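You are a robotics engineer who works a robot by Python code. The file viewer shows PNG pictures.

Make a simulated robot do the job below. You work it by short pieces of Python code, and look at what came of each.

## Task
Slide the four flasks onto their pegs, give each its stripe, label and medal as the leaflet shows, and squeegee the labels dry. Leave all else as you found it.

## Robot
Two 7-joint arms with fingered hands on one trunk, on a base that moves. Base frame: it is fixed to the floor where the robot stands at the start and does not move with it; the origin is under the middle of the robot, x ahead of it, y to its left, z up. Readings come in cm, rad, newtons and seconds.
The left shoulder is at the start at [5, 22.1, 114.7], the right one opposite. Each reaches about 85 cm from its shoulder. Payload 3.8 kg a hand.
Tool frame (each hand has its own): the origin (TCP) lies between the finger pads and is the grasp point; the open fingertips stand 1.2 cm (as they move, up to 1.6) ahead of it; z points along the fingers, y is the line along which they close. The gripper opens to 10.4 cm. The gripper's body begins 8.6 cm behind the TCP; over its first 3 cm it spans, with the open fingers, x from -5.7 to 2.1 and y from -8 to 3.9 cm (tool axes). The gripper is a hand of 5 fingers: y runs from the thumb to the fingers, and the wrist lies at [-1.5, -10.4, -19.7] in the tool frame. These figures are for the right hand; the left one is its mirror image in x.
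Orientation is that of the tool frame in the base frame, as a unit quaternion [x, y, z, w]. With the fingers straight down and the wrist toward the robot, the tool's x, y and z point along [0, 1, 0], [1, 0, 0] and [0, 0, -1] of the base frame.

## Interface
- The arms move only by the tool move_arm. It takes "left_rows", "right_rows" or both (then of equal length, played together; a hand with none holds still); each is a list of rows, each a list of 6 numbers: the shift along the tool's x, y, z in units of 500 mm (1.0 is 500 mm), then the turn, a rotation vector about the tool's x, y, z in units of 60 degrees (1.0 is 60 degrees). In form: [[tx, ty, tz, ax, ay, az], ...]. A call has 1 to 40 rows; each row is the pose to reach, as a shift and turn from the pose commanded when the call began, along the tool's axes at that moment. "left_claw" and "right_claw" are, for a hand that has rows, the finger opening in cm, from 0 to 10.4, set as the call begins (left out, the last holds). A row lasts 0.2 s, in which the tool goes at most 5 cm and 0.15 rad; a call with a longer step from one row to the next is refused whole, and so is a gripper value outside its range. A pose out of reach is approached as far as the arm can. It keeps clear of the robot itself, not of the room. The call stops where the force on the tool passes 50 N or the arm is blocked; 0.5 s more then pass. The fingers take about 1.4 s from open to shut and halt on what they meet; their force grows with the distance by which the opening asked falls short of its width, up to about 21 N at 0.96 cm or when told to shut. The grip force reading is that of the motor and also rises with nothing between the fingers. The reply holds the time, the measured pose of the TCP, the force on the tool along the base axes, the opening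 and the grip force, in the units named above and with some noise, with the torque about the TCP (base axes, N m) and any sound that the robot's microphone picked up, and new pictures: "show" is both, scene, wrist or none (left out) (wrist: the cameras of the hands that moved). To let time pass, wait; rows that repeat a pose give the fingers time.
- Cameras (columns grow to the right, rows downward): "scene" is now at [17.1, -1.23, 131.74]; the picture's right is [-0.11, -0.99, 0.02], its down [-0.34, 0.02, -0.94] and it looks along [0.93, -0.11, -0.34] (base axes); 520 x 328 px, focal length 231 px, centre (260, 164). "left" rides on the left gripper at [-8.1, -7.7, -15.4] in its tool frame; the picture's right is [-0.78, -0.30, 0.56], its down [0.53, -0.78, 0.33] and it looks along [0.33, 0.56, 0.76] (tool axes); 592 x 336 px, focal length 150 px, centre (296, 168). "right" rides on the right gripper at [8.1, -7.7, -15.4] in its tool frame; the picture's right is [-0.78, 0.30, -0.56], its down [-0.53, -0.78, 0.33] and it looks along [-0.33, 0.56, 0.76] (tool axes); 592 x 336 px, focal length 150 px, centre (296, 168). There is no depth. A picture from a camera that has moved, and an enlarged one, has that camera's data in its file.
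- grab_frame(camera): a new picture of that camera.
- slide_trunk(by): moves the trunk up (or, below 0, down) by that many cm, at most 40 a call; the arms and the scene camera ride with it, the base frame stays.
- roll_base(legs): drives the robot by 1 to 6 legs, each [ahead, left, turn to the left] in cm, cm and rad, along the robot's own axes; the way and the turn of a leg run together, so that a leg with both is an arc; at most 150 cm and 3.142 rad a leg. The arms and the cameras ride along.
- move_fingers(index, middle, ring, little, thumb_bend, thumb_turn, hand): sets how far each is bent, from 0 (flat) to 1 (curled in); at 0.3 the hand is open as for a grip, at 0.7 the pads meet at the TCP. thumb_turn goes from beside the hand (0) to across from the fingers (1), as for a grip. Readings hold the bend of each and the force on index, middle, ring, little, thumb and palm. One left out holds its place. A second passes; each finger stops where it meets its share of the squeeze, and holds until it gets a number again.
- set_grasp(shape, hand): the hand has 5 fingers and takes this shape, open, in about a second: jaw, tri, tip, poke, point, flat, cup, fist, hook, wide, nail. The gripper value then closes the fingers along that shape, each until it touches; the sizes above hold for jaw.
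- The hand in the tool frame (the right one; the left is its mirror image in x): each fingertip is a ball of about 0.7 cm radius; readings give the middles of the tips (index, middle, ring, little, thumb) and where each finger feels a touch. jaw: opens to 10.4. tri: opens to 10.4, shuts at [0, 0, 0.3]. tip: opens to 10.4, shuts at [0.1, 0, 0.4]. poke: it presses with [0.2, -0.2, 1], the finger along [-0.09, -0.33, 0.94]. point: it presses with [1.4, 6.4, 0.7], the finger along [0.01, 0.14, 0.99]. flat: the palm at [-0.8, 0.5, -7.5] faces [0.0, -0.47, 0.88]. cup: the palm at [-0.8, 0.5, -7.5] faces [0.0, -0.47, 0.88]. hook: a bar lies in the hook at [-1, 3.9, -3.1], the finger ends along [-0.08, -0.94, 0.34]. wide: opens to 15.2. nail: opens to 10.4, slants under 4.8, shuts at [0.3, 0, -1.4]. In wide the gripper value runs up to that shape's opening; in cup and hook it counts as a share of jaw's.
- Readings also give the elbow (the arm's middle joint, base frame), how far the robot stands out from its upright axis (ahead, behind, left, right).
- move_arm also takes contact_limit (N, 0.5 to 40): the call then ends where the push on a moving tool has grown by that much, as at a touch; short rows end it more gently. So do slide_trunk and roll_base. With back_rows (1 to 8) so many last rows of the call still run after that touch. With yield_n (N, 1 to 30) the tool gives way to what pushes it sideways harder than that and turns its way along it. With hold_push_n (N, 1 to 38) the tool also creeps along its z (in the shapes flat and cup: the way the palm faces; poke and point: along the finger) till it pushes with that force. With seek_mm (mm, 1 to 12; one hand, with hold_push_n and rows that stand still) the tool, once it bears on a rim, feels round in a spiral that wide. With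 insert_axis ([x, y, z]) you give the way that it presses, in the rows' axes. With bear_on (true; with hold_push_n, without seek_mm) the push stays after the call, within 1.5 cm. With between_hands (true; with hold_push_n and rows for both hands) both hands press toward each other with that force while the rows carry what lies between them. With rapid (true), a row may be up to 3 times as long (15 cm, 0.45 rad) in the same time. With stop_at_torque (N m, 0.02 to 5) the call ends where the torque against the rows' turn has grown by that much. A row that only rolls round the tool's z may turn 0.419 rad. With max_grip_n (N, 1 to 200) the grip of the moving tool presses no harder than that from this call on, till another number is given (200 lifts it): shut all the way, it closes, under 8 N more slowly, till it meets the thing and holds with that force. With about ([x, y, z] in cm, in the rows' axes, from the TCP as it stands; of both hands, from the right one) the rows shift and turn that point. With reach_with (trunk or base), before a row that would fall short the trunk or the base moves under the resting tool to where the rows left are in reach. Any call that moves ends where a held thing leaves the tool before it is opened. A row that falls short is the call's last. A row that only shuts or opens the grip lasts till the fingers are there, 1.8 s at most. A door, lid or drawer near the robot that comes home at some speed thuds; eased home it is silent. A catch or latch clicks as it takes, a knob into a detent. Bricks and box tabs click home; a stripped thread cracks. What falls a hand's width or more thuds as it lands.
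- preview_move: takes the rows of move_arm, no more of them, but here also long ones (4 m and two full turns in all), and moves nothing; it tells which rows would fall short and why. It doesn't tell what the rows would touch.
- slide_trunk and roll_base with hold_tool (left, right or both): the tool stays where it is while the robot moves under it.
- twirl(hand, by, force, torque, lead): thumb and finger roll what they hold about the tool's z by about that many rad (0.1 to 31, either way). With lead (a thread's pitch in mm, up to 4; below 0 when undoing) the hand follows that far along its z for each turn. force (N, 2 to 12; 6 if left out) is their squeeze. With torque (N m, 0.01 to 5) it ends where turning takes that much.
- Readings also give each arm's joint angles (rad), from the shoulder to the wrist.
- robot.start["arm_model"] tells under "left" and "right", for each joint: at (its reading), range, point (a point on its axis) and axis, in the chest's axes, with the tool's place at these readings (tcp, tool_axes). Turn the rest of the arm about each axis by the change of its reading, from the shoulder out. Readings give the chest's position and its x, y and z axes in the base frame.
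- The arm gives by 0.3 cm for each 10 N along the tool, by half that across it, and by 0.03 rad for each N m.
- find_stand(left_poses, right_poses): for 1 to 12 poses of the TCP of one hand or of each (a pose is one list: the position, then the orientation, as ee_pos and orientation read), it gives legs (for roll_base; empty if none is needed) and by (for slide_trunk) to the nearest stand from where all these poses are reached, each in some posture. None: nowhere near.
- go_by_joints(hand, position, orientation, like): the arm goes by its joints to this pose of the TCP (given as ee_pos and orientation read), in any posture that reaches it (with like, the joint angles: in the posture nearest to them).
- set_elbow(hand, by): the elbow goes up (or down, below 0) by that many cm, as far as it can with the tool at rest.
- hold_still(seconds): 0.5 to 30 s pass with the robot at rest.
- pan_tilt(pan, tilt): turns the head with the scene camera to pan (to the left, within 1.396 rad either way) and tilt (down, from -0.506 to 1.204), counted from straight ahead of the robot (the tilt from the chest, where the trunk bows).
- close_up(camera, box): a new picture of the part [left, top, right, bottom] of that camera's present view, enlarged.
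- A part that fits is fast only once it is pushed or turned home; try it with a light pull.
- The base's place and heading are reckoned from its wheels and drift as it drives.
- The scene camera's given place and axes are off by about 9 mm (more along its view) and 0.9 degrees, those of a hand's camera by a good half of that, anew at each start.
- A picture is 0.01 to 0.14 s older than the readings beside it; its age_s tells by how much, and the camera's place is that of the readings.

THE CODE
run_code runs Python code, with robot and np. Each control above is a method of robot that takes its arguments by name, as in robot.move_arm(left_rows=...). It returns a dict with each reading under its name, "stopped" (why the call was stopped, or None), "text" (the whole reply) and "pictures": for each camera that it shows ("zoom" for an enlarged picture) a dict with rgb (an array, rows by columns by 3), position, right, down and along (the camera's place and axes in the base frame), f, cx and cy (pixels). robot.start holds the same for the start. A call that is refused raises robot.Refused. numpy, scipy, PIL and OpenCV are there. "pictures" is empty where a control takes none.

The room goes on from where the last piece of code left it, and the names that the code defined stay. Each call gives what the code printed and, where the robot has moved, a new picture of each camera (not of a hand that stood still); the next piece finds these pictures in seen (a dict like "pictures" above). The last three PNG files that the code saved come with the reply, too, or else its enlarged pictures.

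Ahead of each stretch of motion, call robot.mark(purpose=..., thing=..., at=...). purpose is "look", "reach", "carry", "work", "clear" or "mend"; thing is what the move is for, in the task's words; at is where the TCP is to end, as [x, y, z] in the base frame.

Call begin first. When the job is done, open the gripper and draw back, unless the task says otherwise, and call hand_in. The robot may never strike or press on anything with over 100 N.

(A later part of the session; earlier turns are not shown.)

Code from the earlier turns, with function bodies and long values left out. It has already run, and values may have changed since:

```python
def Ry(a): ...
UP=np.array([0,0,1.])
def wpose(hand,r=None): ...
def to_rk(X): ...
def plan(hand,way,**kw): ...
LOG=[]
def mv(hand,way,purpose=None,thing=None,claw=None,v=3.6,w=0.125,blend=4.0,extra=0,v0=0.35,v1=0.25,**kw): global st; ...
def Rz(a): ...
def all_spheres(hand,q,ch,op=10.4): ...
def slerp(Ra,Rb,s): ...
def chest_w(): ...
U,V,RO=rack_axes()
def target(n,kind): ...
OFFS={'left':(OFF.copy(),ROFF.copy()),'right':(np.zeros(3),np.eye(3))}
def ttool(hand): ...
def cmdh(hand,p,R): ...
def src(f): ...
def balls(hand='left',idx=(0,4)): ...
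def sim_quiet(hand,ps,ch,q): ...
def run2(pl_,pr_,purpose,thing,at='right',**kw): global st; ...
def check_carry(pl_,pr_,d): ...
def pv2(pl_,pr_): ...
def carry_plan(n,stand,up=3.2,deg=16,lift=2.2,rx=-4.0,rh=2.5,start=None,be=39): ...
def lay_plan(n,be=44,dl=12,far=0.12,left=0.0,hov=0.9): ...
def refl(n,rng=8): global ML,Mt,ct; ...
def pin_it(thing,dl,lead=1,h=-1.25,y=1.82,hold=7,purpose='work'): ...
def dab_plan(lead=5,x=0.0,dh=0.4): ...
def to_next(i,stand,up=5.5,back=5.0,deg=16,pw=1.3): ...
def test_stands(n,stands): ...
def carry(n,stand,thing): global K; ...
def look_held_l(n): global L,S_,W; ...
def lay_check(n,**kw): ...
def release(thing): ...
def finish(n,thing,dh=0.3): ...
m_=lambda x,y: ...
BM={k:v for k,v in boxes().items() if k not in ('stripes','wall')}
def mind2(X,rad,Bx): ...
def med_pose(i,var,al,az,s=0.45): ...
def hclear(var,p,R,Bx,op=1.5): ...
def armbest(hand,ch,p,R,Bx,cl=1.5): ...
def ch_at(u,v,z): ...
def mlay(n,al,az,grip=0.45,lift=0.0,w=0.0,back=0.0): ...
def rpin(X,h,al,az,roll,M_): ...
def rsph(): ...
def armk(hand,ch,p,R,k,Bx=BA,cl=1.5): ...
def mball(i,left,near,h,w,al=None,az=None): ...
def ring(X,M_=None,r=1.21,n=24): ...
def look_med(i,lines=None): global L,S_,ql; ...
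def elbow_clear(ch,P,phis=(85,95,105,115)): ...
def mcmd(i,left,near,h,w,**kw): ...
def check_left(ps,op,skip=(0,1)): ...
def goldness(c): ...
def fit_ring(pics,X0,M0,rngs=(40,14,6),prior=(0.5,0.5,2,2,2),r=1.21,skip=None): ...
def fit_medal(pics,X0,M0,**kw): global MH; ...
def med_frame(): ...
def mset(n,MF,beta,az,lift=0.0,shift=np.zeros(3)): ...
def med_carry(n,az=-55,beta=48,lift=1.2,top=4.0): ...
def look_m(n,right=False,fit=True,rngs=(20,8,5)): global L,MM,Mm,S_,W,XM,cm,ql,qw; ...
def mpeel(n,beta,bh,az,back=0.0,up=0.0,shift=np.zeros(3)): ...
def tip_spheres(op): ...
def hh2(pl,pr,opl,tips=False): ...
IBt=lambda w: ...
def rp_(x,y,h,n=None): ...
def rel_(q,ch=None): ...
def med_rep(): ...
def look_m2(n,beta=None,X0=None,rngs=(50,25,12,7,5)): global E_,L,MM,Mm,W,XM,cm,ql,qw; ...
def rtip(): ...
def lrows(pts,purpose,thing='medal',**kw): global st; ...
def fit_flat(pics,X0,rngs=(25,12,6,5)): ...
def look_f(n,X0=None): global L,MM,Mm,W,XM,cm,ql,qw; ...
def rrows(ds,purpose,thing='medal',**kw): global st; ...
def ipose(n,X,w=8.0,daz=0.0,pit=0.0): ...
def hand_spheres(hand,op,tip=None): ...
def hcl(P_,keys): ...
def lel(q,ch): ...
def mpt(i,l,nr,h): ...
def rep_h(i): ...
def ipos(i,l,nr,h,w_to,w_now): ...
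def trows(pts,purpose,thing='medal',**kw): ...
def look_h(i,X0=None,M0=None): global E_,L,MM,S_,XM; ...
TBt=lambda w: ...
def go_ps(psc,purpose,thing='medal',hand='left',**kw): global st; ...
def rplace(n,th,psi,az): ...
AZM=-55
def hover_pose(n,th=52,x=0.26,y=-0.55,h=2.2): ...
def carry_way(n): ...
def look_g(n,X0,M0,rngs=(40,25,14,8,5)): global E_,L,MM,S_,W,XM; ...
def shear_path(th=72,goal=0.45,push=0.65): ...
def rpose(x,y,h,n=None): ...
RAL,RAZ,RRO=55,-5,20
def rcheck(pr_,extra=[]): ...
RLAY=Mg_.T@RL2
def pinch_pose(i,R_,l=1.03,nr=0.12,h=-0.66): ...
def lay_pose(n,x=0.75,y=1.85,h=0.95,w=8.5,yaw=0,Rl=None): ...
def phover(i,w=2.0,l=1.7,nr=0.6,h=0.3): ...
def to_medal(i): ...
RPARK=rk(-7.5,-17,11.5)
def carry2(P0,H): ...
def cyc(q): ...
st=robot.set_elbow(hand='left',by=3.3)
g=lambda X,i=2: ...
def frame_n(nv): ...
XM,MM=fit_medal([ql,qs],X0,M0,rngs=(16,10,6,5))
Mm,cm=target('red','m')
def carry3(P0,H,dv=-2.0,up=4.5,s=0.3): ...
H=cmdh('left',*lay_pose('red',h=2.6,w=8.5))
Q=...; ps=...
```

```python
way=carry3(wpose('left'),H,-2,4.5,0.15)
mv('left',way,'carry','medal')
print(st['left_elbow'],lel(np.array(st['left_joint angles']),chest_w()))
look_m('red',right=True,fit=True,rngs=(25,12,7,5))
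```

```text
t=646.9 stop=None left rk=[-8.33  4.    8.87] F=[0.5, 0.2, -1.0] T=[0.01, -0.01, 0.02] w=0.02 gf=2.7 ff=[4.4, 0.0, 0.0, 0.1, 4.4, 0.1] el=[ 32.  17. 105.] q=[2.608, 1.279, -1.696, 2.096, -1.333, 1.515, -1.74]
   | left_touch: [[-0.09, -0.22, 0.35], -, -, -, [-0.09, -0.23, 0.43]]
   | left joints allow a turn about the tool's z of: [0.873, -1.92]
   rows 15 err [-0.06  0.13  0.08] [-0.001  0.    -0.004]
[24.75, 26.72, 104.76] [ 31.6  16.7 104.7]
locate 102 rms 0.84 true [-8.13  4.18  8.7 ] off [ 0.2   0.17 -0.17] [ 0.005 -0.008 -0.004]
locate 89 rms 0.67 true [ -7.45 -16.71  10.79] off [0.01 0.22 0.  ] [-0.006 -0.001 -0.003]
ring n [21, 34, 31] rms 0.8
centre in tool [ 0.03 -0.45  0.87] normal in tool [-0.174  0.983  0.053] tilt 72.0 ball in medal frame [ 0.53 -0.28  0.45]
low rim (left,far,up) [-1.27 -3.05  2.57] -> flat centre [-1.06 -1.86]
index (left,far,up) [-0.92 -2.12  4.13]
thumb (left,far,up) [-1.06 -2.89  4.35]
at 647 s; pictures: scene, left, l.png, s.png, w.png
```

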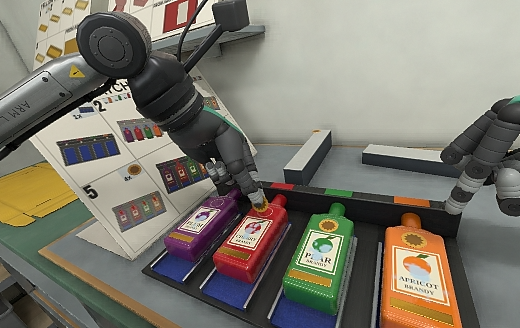

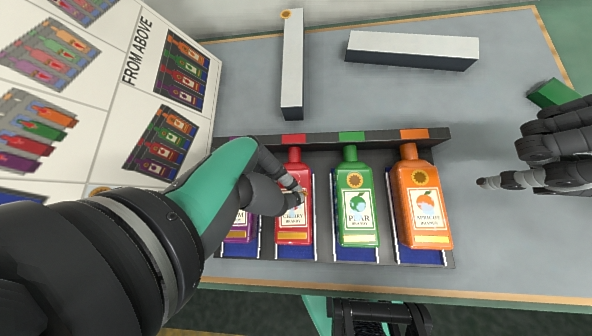

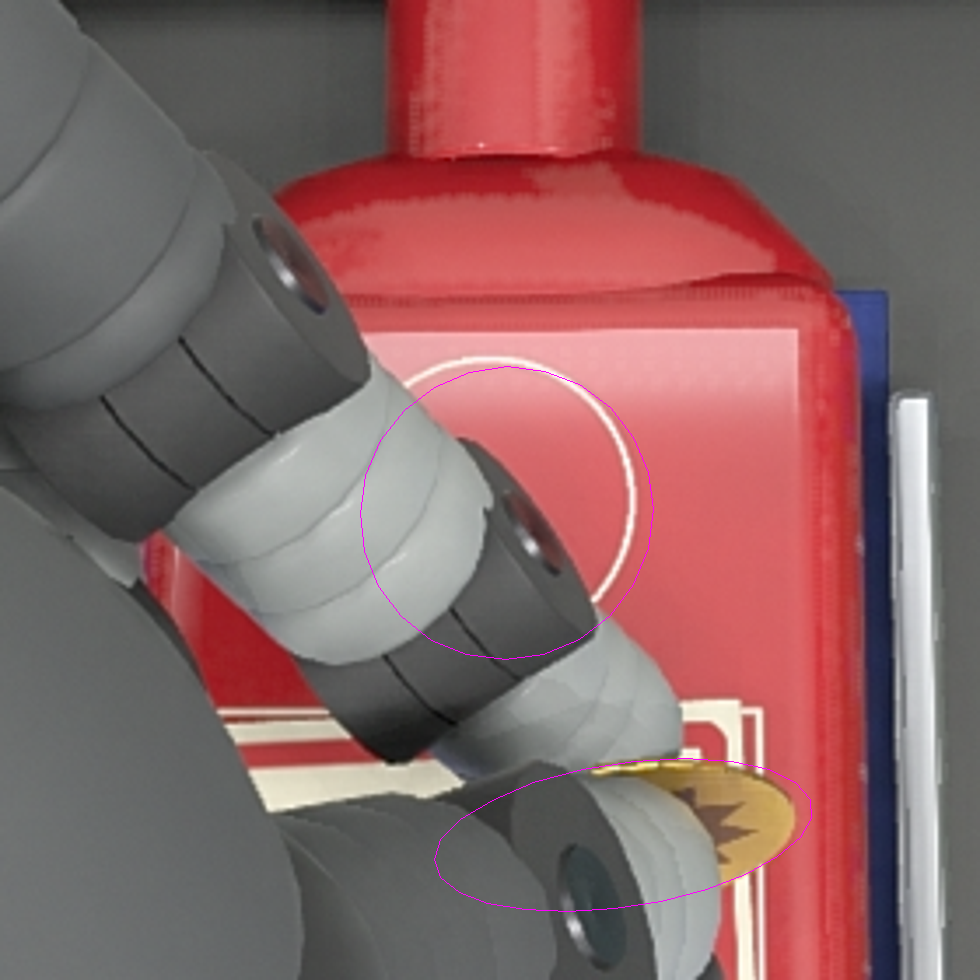

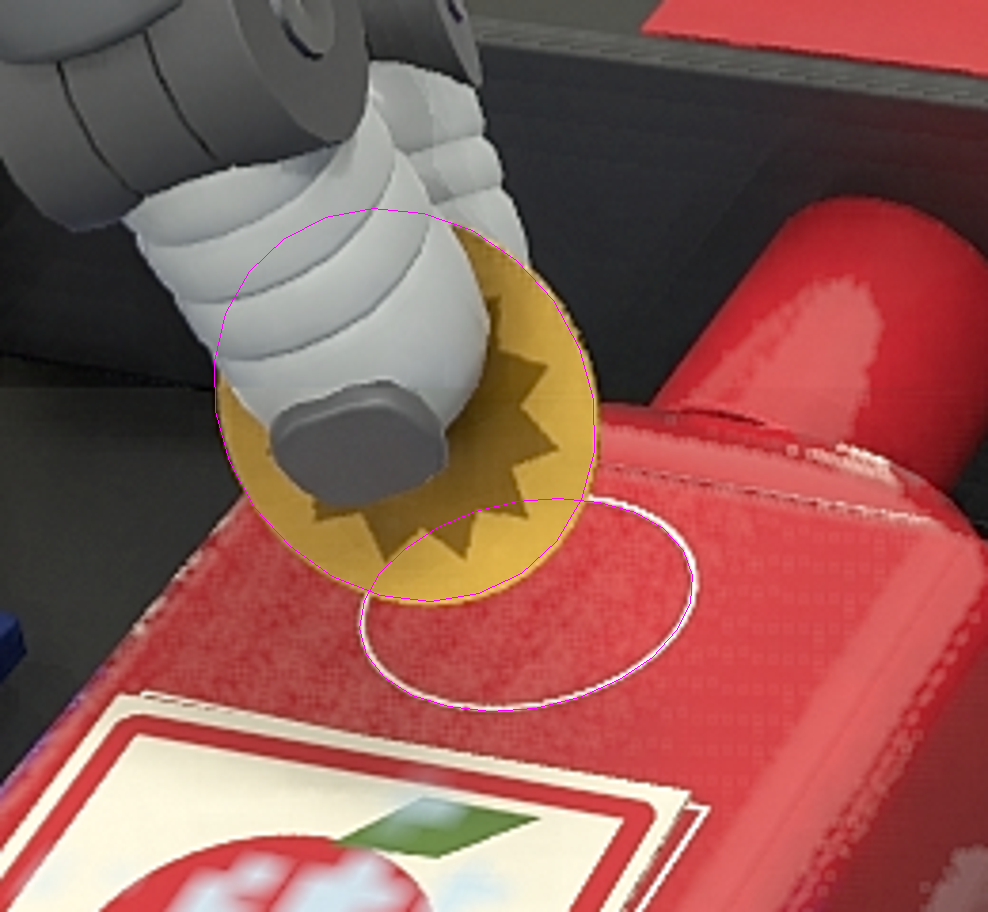

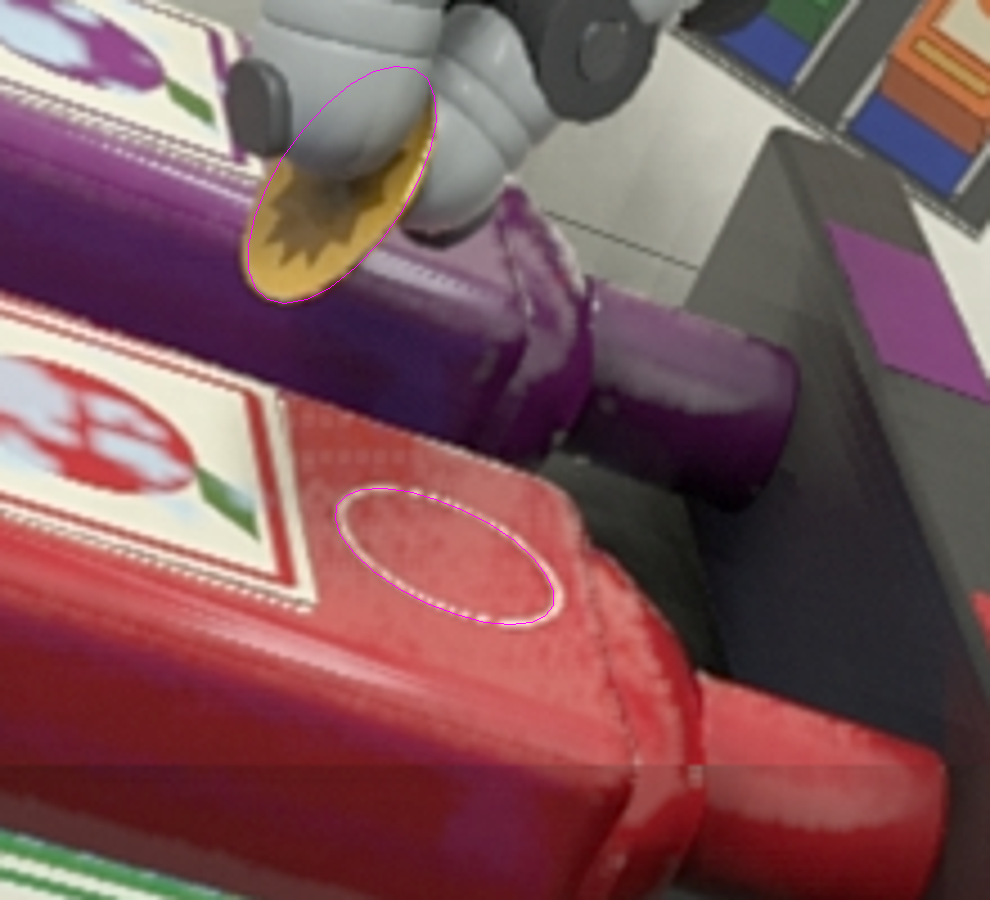

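```python
print(OFFS['left'][0])
H1=cmdh('left',*lay_pose('red',x=0.6,y=1.3,h=2.15,w=8.5)); p,R=wpose('left')
ps=[(p+(H1[0]-p)*s,slerp(R,H1[1],s)) for s in (0.1,0.3,0.5,0.7,0.9,1)]
print(check_left(ps,8.5))
go_ps(ps,'carry',left_claw=8.5,max_grip_n=200)
p_,R_=ttool('left'); X0=balls()[0][0]+R_@(MH[1]-np.array([0,-0.02,0.3])); M0=R_@MH[0]
look_g('red',X0,M0)
```

```text
[ 0.125  0.23  -0.165]
hand (4.3, 'rackwall', 0, 0) [-0.5  6.2 -3.6] arm (9.2, 'leaflet', 3) margins [0.36 1.28 0.87 0.39 1.53 0.49 1.26] err 0.0 end q [ 2.61  1.28 -1.7   2.12 -1.33  1.52 -1.71]
(4.3, 9.2, np.float64(2.531982511626273e-07))
t=648.5 stop=None left rk=[-8.98  3.68  8.58] F=[0.0, 0.1, 0.6] T=[0.02, 0.01, -0.06] w=8.53 gf=0.0 ff=[0.1, 0.1, 0.0, 0.0, 0.1, 0.0] el=[ 32.  17. 105.] q=[2.608, 1.293, -1.693, 2.128, -1.337, 1.517, -1.712]
   | left joints allow a turn about the tool's z of: [1.047, -2.094]
locate 100 rms 0.69 true [-8.77  3.94  8.38] off [ 0.21  0.26 -0.2 ] [ 0.002 -0.006 -0.007]
locate 103 rms 0.72 true [ -7.49 -16.77  10.82] off [-0.02  0.16  0.04] [-0.007 -0.    -0.003]
index (left,far,up) [0.51 1.02 2.28]
thumb (left,far,up) [-2.71 -7.28  5.31]
ring n [45, 44, 45] rms 0.83
centre in tool [0.14 4.15 1.12] normal in tool [ 0.199  0.975 -0.103] tilt 72.2 ball in medal frame [ 0.73 -0.34  0.32]
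low rim (left,far,up) [-0.1   0.32  0.46] slope az 55.0 -> flat centre [0.6  1.32]
centre [0.11 0.63 1.61]
at 652 s; pictures: scene, left, l.png, s.png, w.png
```

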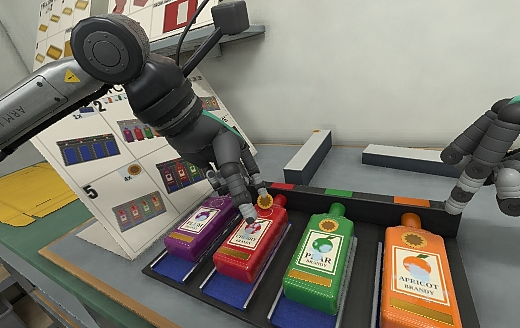

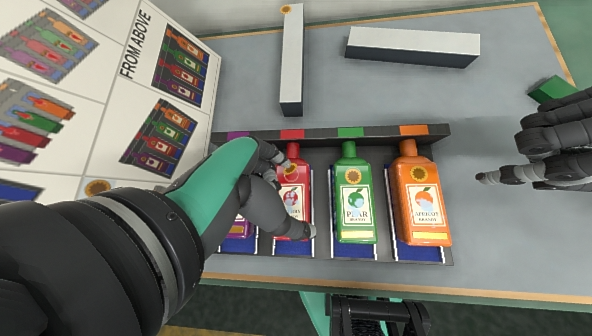

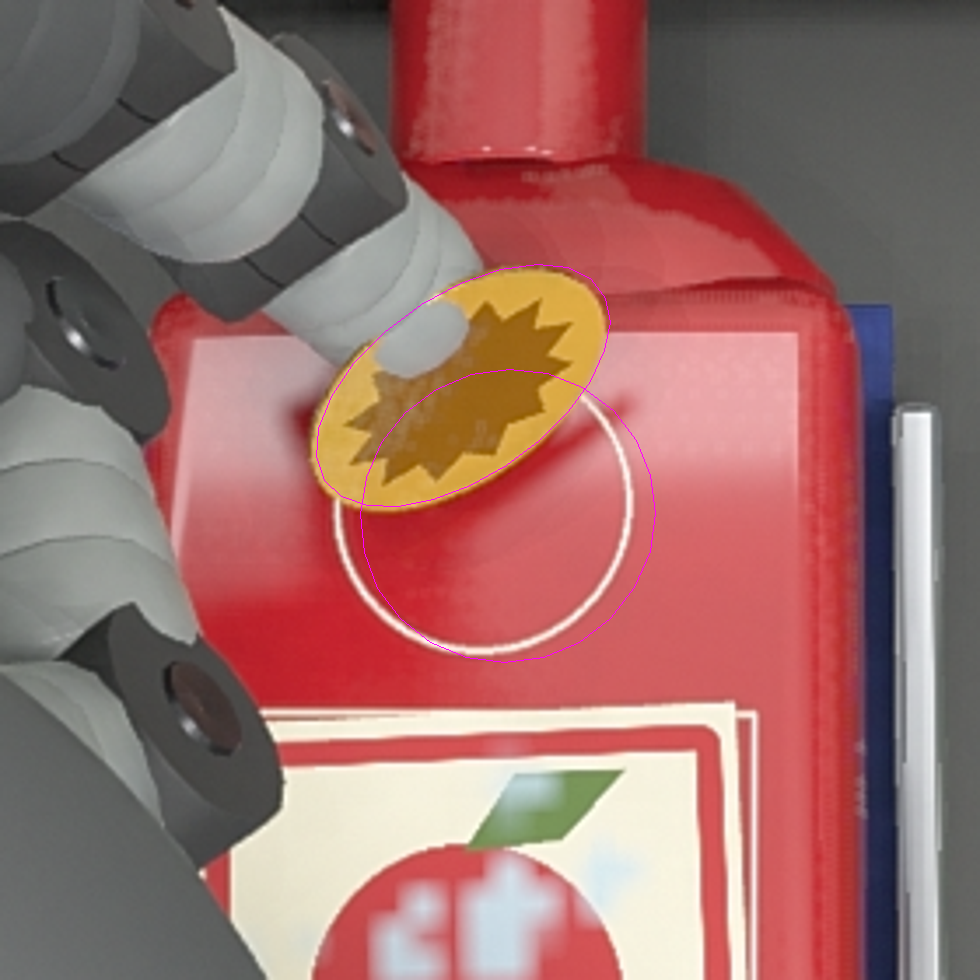

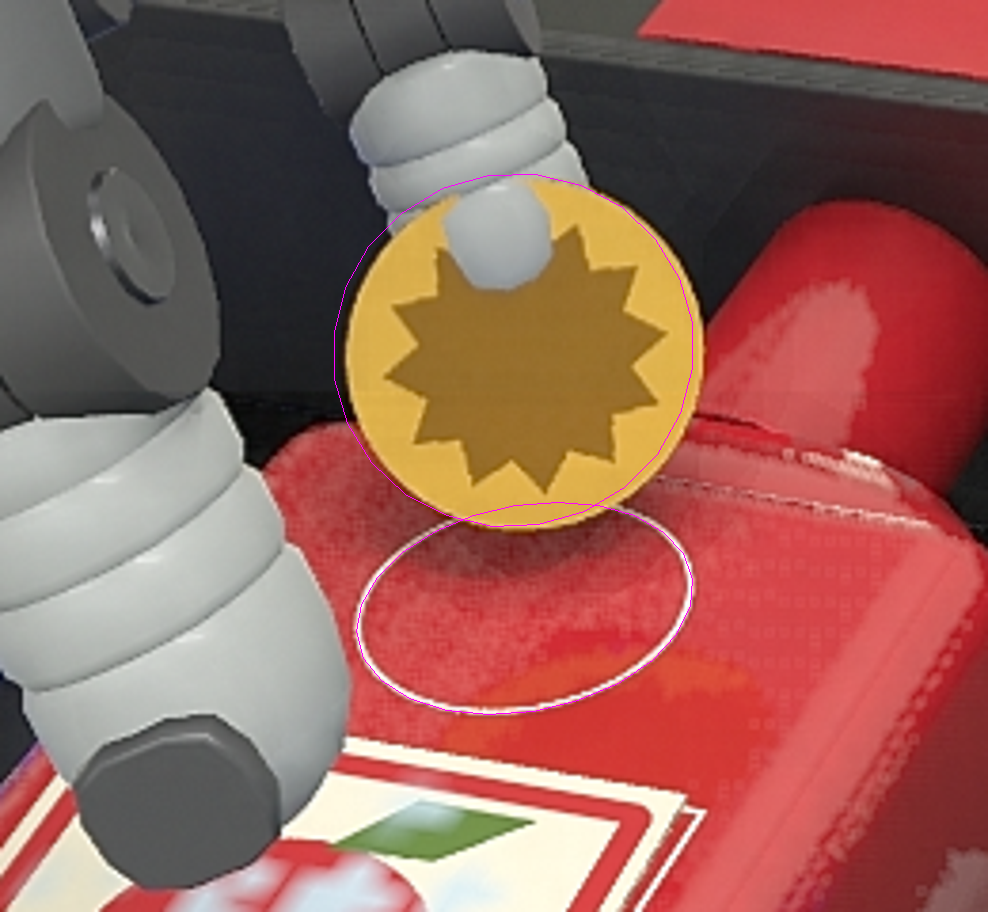

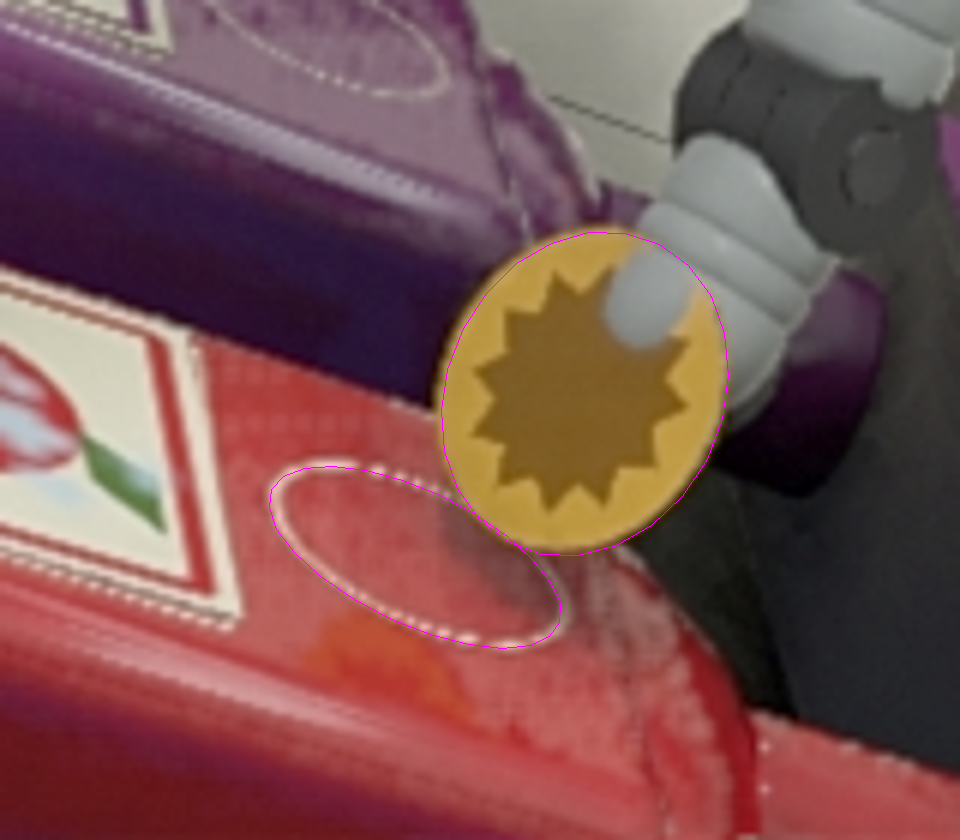

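```python
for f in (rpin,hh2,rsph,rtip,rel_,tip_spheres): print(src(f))
print(RAL,RAZ,RRO,to_rk(RPARK[0]) if isinstance(RPARK,tuple) else RPARK)
I0=balls()[0][0]; pL,RL=wpose('left'); pLt,RLt=ttool('left')
def lidx(x,y,h): return cm+Mm[:,0]*x+Mm[:,1]*y+UP*h
Lfin=(pLt+lidx(0.85,1.05,0.95)-I0,RLt)
for RAL,RAZ,RRO in ((55,-5,20),(55,-12,20),(50,-12,20),(50,-20,20),(45,-12,20),(55,-20,20),(55,-12,0),(55,-12,40)):
    way=[rpose(-6,-0.5,5.5)+(3,),rpose(-0.3,-0.2,2.4)]
    pr_,_=plan('right',way,v=3.6,w=0.125,blend=4.0,v0=0.35,v1=0.25)
    print((RAL,RAZ,RRO),len(pr_),end=' '); rcheck(pr_,[rpose(0,0,0.7)])
RAL,RAZ,RRO=55,-5,20
```

```text
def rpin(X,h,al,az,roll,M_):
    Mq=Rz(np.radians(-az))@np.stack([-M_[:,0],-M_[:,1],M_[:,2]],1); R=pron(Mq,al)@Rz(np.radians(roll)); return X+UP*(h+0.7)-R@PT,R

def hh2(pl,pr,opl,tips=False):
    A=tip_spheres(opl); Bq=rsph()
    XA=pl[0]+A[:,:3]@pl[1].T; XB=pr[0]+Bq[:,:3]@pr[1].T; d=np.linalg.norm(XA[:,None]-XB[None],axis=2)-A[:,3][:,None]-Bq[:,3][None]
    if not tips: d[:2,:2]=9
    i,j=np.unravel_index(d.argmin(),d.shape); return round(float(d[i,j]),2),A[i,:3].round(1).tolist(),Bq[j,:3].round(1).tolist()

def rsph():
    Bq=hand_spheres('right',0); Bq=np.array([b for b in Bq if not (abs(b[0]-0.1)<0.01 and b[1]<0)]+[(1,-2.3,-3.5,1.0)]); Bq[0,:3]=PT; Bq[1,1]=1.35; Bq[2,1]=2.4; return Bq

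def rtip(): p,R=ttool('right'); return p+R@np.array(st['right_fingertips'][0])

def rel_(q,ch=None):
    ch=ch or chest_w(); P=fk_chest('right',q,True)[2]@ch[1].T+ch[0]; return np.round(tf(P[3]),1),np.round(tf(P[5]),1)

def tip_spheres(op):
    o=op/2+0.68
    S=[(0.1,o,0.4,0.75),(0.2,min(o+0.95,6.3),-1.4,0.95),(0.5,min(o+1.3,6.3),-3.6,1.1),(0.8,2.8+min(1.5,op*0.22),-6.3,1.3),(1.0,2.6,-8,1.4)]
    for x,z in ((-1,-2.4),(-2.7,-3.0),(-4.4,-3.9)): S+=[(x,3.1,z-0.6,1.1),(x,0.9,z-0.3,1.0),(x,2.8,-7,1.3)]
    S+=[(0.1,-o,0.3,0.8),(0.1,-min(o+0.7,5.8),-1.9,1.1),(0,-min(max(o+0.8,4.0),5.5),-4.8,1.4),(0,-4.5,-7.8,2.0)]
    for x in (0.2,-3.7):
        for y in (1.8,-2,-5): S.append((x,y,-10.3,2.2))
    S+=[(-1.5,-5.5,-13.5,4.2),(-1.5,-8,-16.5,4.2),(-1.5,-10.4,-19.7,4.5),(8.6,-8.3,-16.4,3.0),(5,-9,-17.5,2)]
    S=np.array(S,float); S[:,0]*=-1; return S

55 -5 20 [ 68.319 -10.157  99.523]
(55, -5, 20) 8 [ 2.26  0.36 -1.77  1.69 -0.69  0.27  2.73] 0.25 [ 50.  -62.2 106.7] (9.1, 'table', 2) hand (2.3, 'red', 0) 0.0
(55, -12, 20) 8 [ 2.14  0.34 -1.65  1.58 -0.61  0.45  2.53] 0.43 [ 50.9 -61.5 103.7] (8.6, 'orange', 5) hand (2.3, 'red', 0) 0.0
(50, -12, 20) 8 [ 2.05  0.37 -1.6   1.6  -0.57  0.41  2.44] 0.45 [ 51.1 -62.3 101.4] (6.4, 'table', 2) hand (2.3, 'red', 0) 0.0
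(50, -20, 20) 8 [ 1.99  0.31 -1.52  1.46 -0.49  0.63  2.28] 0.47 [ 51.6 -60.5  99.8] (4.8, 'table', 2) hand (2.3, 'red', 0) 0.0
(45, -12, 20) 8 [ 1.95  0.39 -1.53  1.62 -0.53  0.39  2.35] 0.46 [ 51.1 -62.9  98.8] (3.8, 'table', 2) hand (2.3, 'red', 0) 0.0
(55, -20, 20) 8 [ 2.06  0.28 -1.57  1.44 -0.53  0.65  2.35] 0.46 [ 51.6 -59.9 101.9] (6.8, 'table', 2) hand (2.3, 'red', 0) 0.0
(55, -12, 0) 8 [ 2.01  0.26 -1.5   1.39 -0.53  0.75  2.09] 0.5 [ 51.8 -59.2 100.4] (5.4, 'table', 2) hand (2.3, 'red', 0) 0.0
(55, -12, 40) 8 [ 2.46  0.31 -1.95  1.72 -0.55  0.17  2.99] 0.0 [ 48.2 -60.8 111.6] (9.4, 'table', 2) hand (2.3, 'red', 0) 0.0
at 652 s; pictures: none, as the robot has not moved
```

```python
def rt(x,y,h): return rpin(cm+Mm[:,0]*x+Mm[:,1]*y,h,RAL,RAZ,RRO,Mm)
for RAL,RAZ,RRO in ((55,-5,20),(55,-12,20),(50,-12,20),(55,-20,20),(55,-12,0),(55,-5,0),(50,-5,5),(45,-5,10)):
    way=[rpose(-6,-0.5,4.5)+(3,),rpose(-0.3,-0.2,1.4)]
    pr_,_=plan('right',way,v=3.6,w=0.125,blend=4.0,v0=0.35,v1=0.25)
    print((RAL,RAZ,RRO),len(pr_),[hh2(Lfin,rt(*a),8.5) for a in ((0,0,1.2),(0,0,0.2))],end=' '); rcheck(pr_,[rpose(0,0,0.0)])
RAL,RAZ,RRO=55,-5,20
```

```text
(55, -5, 20) 8 [(0.78, [1.0, 3.1, -3.0], [0.2, 1.4, -1.2]), (0.99, [1.0, 3.1, -3.0], [0.2, 1.4, -1.2])] [ 2.25  0.36 -1.77  1.69 -0.69  0.26  2.73] 0.26 [ 50.1 -62.2 106.4] (8.9, 'orange', 5) hand (1.3, 'red', 0) 0.0
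(55, -12, 20) 8 [(0.66, [-0.8, 4.3, -6.3], [-1.0, 3.1, -3.0]), (0.89, [-0.5, 6.2, -3.6], [-1.0, 3.1, -3.0])] [ 2.13  0.34 -1.65  1.59 -0.62  0.44  2.52] 0.43 [ 51.  -61.6 103.4] (8.1, 'orange', 5) hand (1.3, 'red', 0) 0.0
(50, -12, 20) 8 [(0.9, [1.0, 3.1, -3.0], [0.2, 1.4, -1.2]), (1.11, [1.0, 3.1, -3.0], [0.2, 1.4, -1.2])] [ 2.04  0.37 -1.6   1.61 -0.57  0.41  2.43] 0.45 [ 51.1 -62.3 101. ] (6.0, 'table', 2) hand (1.3, 'red', 0) 0.0
(55, -20, 20) 8 [(0.42, [-0.8, 4.3, -6.3], [-1.0, 3.1, -3.0]), (0.54, [-0.5, 6.2, -3.6], [-2.7, 3.1, -3.6])] [ 2.05  0.29 -1.57  1.44 -0.54  0.64  2.34] 0.46 [ 51.6 -60.  101.5] (6.5, 'table', 2) hand (1.3, 'red', 0) 0.0
(55, -12, 0) 8 [(0.23, [-0.8, 4.3, -6.3], [-2.7, 3.1, -3.6]), (0.5, [-0.8, 4.3, -6.3], [-2.7, 3.1, -3.6])] [ 1.99  0.26 -1.5   1.4  -0.54  0.75  2.08] 0.5 [ 51.9 -59.3 100.1] (5.0, 'table', 2) hand (1.3, 'red', 0) 0.0
(55, -5, 0) 8 [(0.57, [-0.8, 4.3, -6.3], [-2.7, 3.1, -3.6]), (0.67, [1.0, 3.1, -3.0], [-1.0, 3.1, -3.0])] [ 2.04  0.32 -1.55  1.53 -0.61  0.57  2.22] 0.48 [ 51.4 -61.  101.1] (6.1, 'table', 2) hand (1.3, 'red', 0) 0.0
(50, -5, 5) 8 [(0.91, [1.0, 3.1, -3.0], [0.2, 1.4, -1.2]), (1.11, [1.0, 3.1, -3.0], [0.2, 1.4, -1.2])] [ 1.98  0.37 -1.54  1.6  -0.59  0.45  2.24] 0.48 [ 51.3 -62.3  99.6] (4.6, 'table', 2) hand (1.3, 'red', 0) 0.0
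(45, -5, 10) 8 [(1.07, [1.0, 3.1, -3.0], [0.2, 1.4, -1.2]), (1.28, [1.0, 3.1, -3.0], [0.2, 1.4, -1.2])] [ 1.92  0.4  -1.52  1.66 -0.58  0.35  2.25] 0.47 [ 51.  -63.3  97.9] (2.9, 'table', 2) hand (1.3, 'red', 0) 0.0
at 652 s; pictures: none, as the robot has not moved
```

```python
RAL,RAZ,RRO=52,-8,18
way=[rpose(-6,-0.5,4.5)+(3,),rpose(-0.25,-0.15,1.3)]
pr_,_=plan('right',way,v=3.6,w=0.125,blend=4.0,v0=0.35,v1=0.25); rcheck(pr_,[rpose(0,0,0.0)])
pts=[(0.47,0.8,2.18),(0.38,0.48,2.0),(0.36,0.36,1.82),(0.52,0.6,1.55),(0.69,0.84,1.25),(0.78,0.97,1.03),(0.8,1.0,0.96)]
pl_=[(pL+lidx(*a)-I0,RL) for a in pts]
print(check_left(pl_,8.5),[hh2((pLt+lidx(*pts[min(k,6)])-I0,RLt),(a[0]+OFFS['right'][0],a[1]),8.5)[0] for k,a in enumerate(pr_)])
run2(pl_,pr_,'carry','medal',at='left')
az=np.radians(55); dv=Mm[:,0]*np.cos(az)+Mm[:,1]*np.sin(az)
M0=Rz(np.radians(AZM))@Mm@Ry(np.radians(38)); X0=lidx(0.29,0.4,0.76)
print((Mm.T@M0[:,2]).round(2))
look_g('red',X0,M0)
```

```text
[ 2.11  0.37 -1.66  1.65 -0.63  0.34  2.52] 0.44 [ 50.8 -62.5 102.8] (7.6, 'orange', 5) hand (1.2, 'red', 0) 0.0
hand (3.0, 'red', 0, 6) [-0.5  6.2 -3.6] arm (9.1, 'leaflet', 4) margins [0.36 1.25 0.86 0.36 1.5  0.49 1.29] err 0.0 end q [ 2.59  1.31 -1.71  2.15 -1.36  1.49 -1.71]
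(3.0, 9.1, np.float64(5.596781857013995e-07)) [9.0, 9.0, 9.0, 7.92, 5.98, 3.58, 2.01, 1.05]
t=654.5 stop=None left rk=[-8.92  4.05  7.31] F=[-0.7, 0.5, -0.3] T=[0.01, -0.02, 0.01] w=8.26 gf=0.0 ff=[0.4, 0.0, 0.0, 0.1, 0.0, 0.0] el=[ 31.  18. 104.] q=[2.583, 1.314, -1.702, 2.147, -1.36, 1.497, -1.712]
   | left_touch: [[-0.18, 4.35, 0.02], -, -, -, -]
   | left joints allow a turn about the tool's z of: [0.873, -2.094]
   | right joints allow a turn about the tool's z of: [0.873, -1.745]
t=654.5 stop=None right rk=[-5.97  3.83  6.53] F=[0.3, -0.9, -0.6] T=[-0.03, 0.0, -0.05] w=0.01 gf=0.1 ff=[0.1, 0.1, 0.0, 0.0, 0.0, 0.0] el=[ 51. -62. 104.] q=[2.145, 0.384, -1.66, 1.655, -0.611, 0.353, 2.543]
   | left_touch: [[-0.18, 4.35, 0.02], -, -, -, -]
   | left joints allow a turn about the tool's z of: [0.873, -2.094]
   | right joints allow a turn about the tool's z of: [0.873, -1.745]
[0.35 0.5  0.79]
locate 64 rms 0.66 true [-8.65  4.1   7.01] off [ 0.27  0.05 -0.3 ] [ 0.005 -0.001 -0.005]
locate 47 rms 0.53 true [-6.04  3.88  6.52] off [-0.07  0.06 -0.01] [-0.001 -0.003 -0.003]
index (left,far,up) [0.78 1.37 0.83]
thumb (left,far,up) [-2.54 -7.1   4.05]
ring n [36, 22, 24] rms 0.64
centre in tool [-0.09  3.5   0.88] normal in tool [0.411 0.793 0.449] tilt 36.4 ball in medal frame [1.13 0.03 0.71]
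low rim (left,far,up) [-0.67 -0.41  0.02] slope az 47.1 -> flat centre [0.15 0.48]
centre [-0.01  0.3   0.73]
at 655 s; pictures: scene, right, left, l.png, s.png, w.png
```

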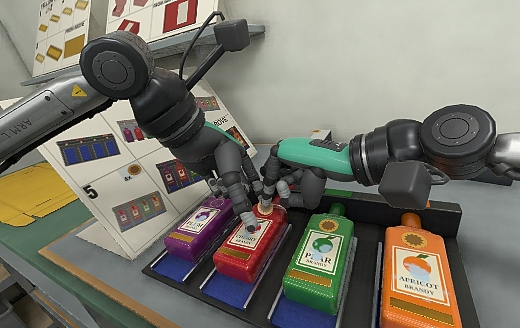

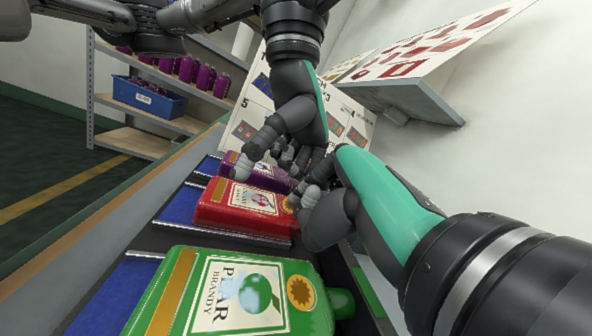

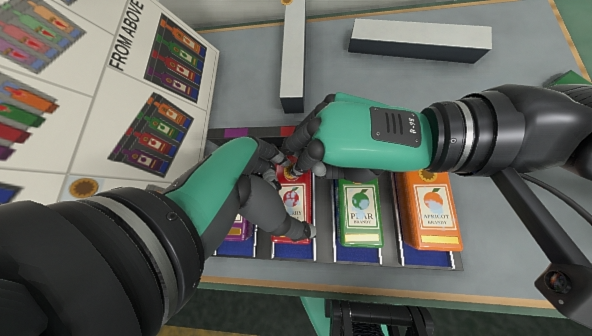

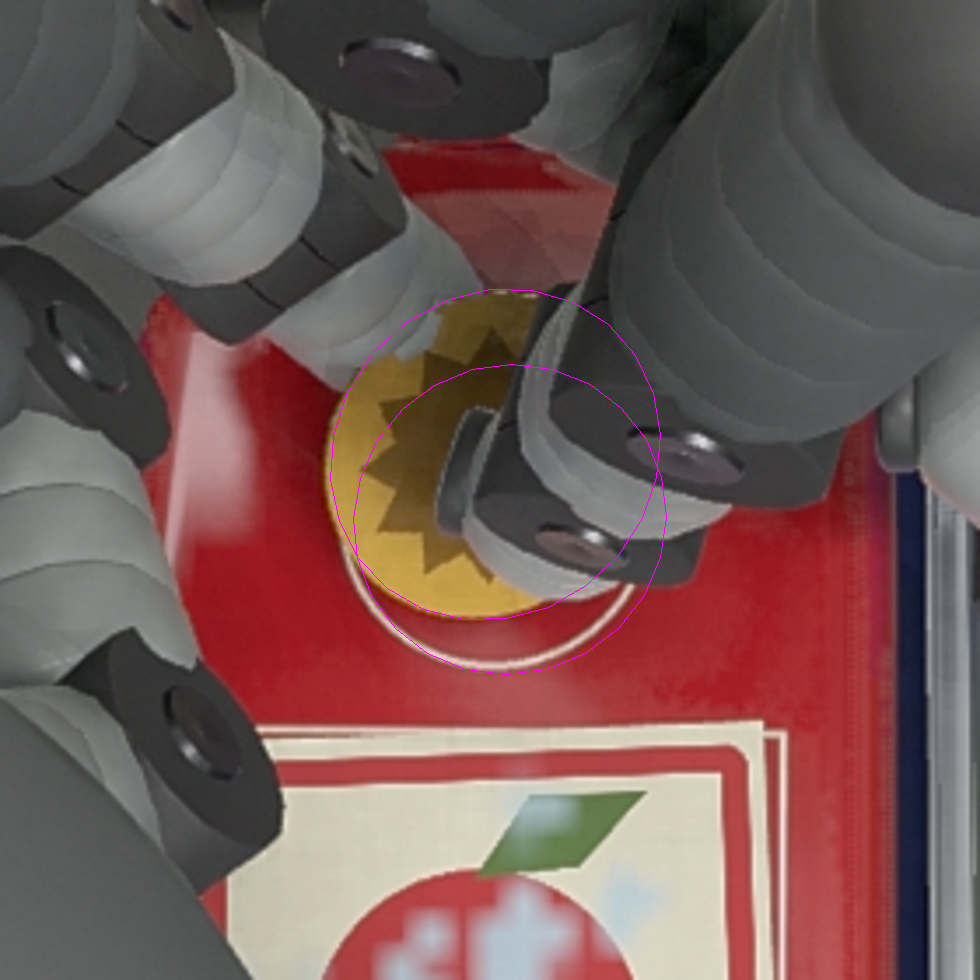

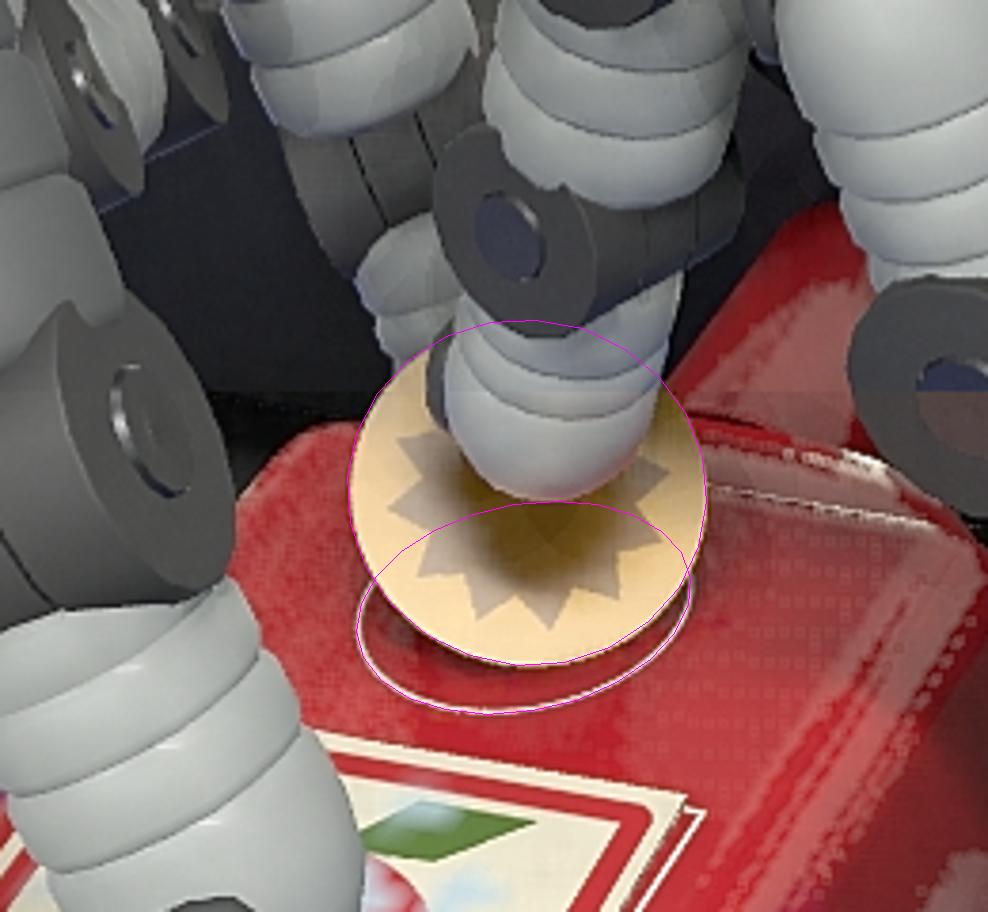

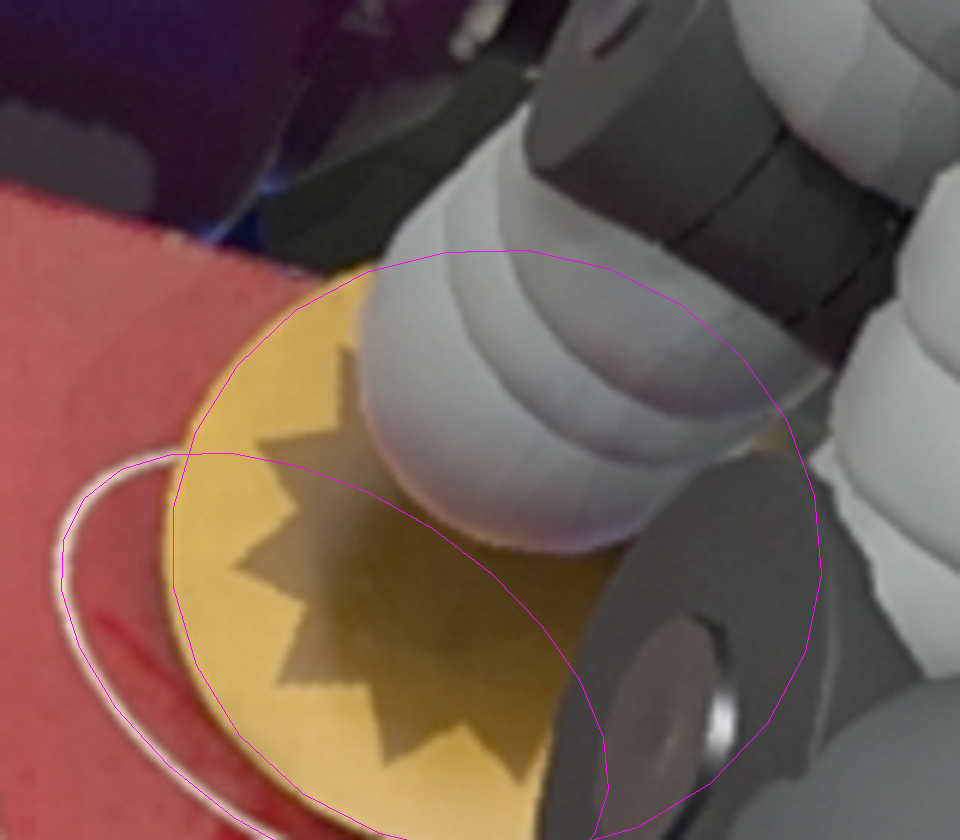

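```python
pL,RL=wpose('left'); pR,RR=wpose('right'); r0=((rtip()-cm)@Mm)*[1,1,-1]; print(r0)
d=Mm[:,0]*0.34+Mm[:,1]*0.08
pl_=[(pL+d*s,RL) for s in (0.35,0.8,1.0)]
tgt=np.array([0.08,0.02,1.72])-r0
pr_=[(pR+(Mm[:,0]*tgt[0]+Mm[:,1]*tgt[1]+UP*tgt[2])*s,RR) for s in (0.2,0.6,1.0)]
run2(pl_,pr_,'carry','medal',at='left')
look_g('red',XM+d,MM,rngs=(25,14,8,5)); print('right tip',(((rtip()-cm)@Mm)*[1,1,-1]).round(2))
```

```text
[-0.652 -0.237  2.03 ]
t=655.6 stop=None left rk=[-8.95  4.59  7.28] F=[0.9, -0.2, -0.3] T=[0.01, 0.01, 0.02] w=8.66 gf=0.1 ff=[0.4, 0.1, 0.0, 0.1, 0.1, 0.0] el=[ 31.  18. 104.] q=[2.581, 1.325, -1.7, 2.145, -1.36, 1.501, -1.723]
   | left_touch: [[-0.3, 4.46, 0.21], -, -, -, -]
   | left joints allow a turn about the tool's z of: [0.873, -2.094]
   | right joints allow a turn about the tool's z of: [0.873, -1.745]
t=655.6 stop=None right rk=[-5.68  4.56  6.39] F=[-0.5, -0.3, -0.1] T=[0.0, 0.04, 0.0] w=0.01 gf=0.1 ff=[0.1, 0.0, 0.1, 0.1, 0.1, 0.0] el=[ 51. -62. 104.] q=[2.138, 0.36, -1.658, 1.63, -0.611, 0.353, 2.538]
   | left_touch: [[-0.3, 4.46, 0.21], -, -, -, -]
   | left joints allow a turn about the tool's z of: [0.873, -2.094]
   | right joints allow a turn about the tool's z of: [0.873, -1.745]
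locate 66 rms 0.68 true [-8.7   4.47  6.99] off [ 0.25 -0.12 -0.3 ] [ 0.007 -0.003 -0.005]
locate 48 rms 0.52 true [-5.72  4.54  6.29] off [-0.04 -0.02 -0.1 ] [-0.    -0.004 -0.004]
index (left,far,up) [1.05 1.39 0.78]
thumb (left,far,up) [-2.18 -7.15  4.01]
ring n [36, 26, 16] rms 0.6
centre in tool [-0.14  3.32  0.7 ] normal in tool [0.415 0.658 0.628] tilt 23.7 ball in medal frame [1.22 0.2  0.72]
low rim (left,far,up) [-0.42 -0.65  0.47] slope az 46.3 -> flat centre [0.41 0.23]
centre [0.34 0.16 0.96]
right tip [0.01 0.08 1.8 ]
at 656 s; pictures: scene, right, left, l.png, s.png, w.png
```

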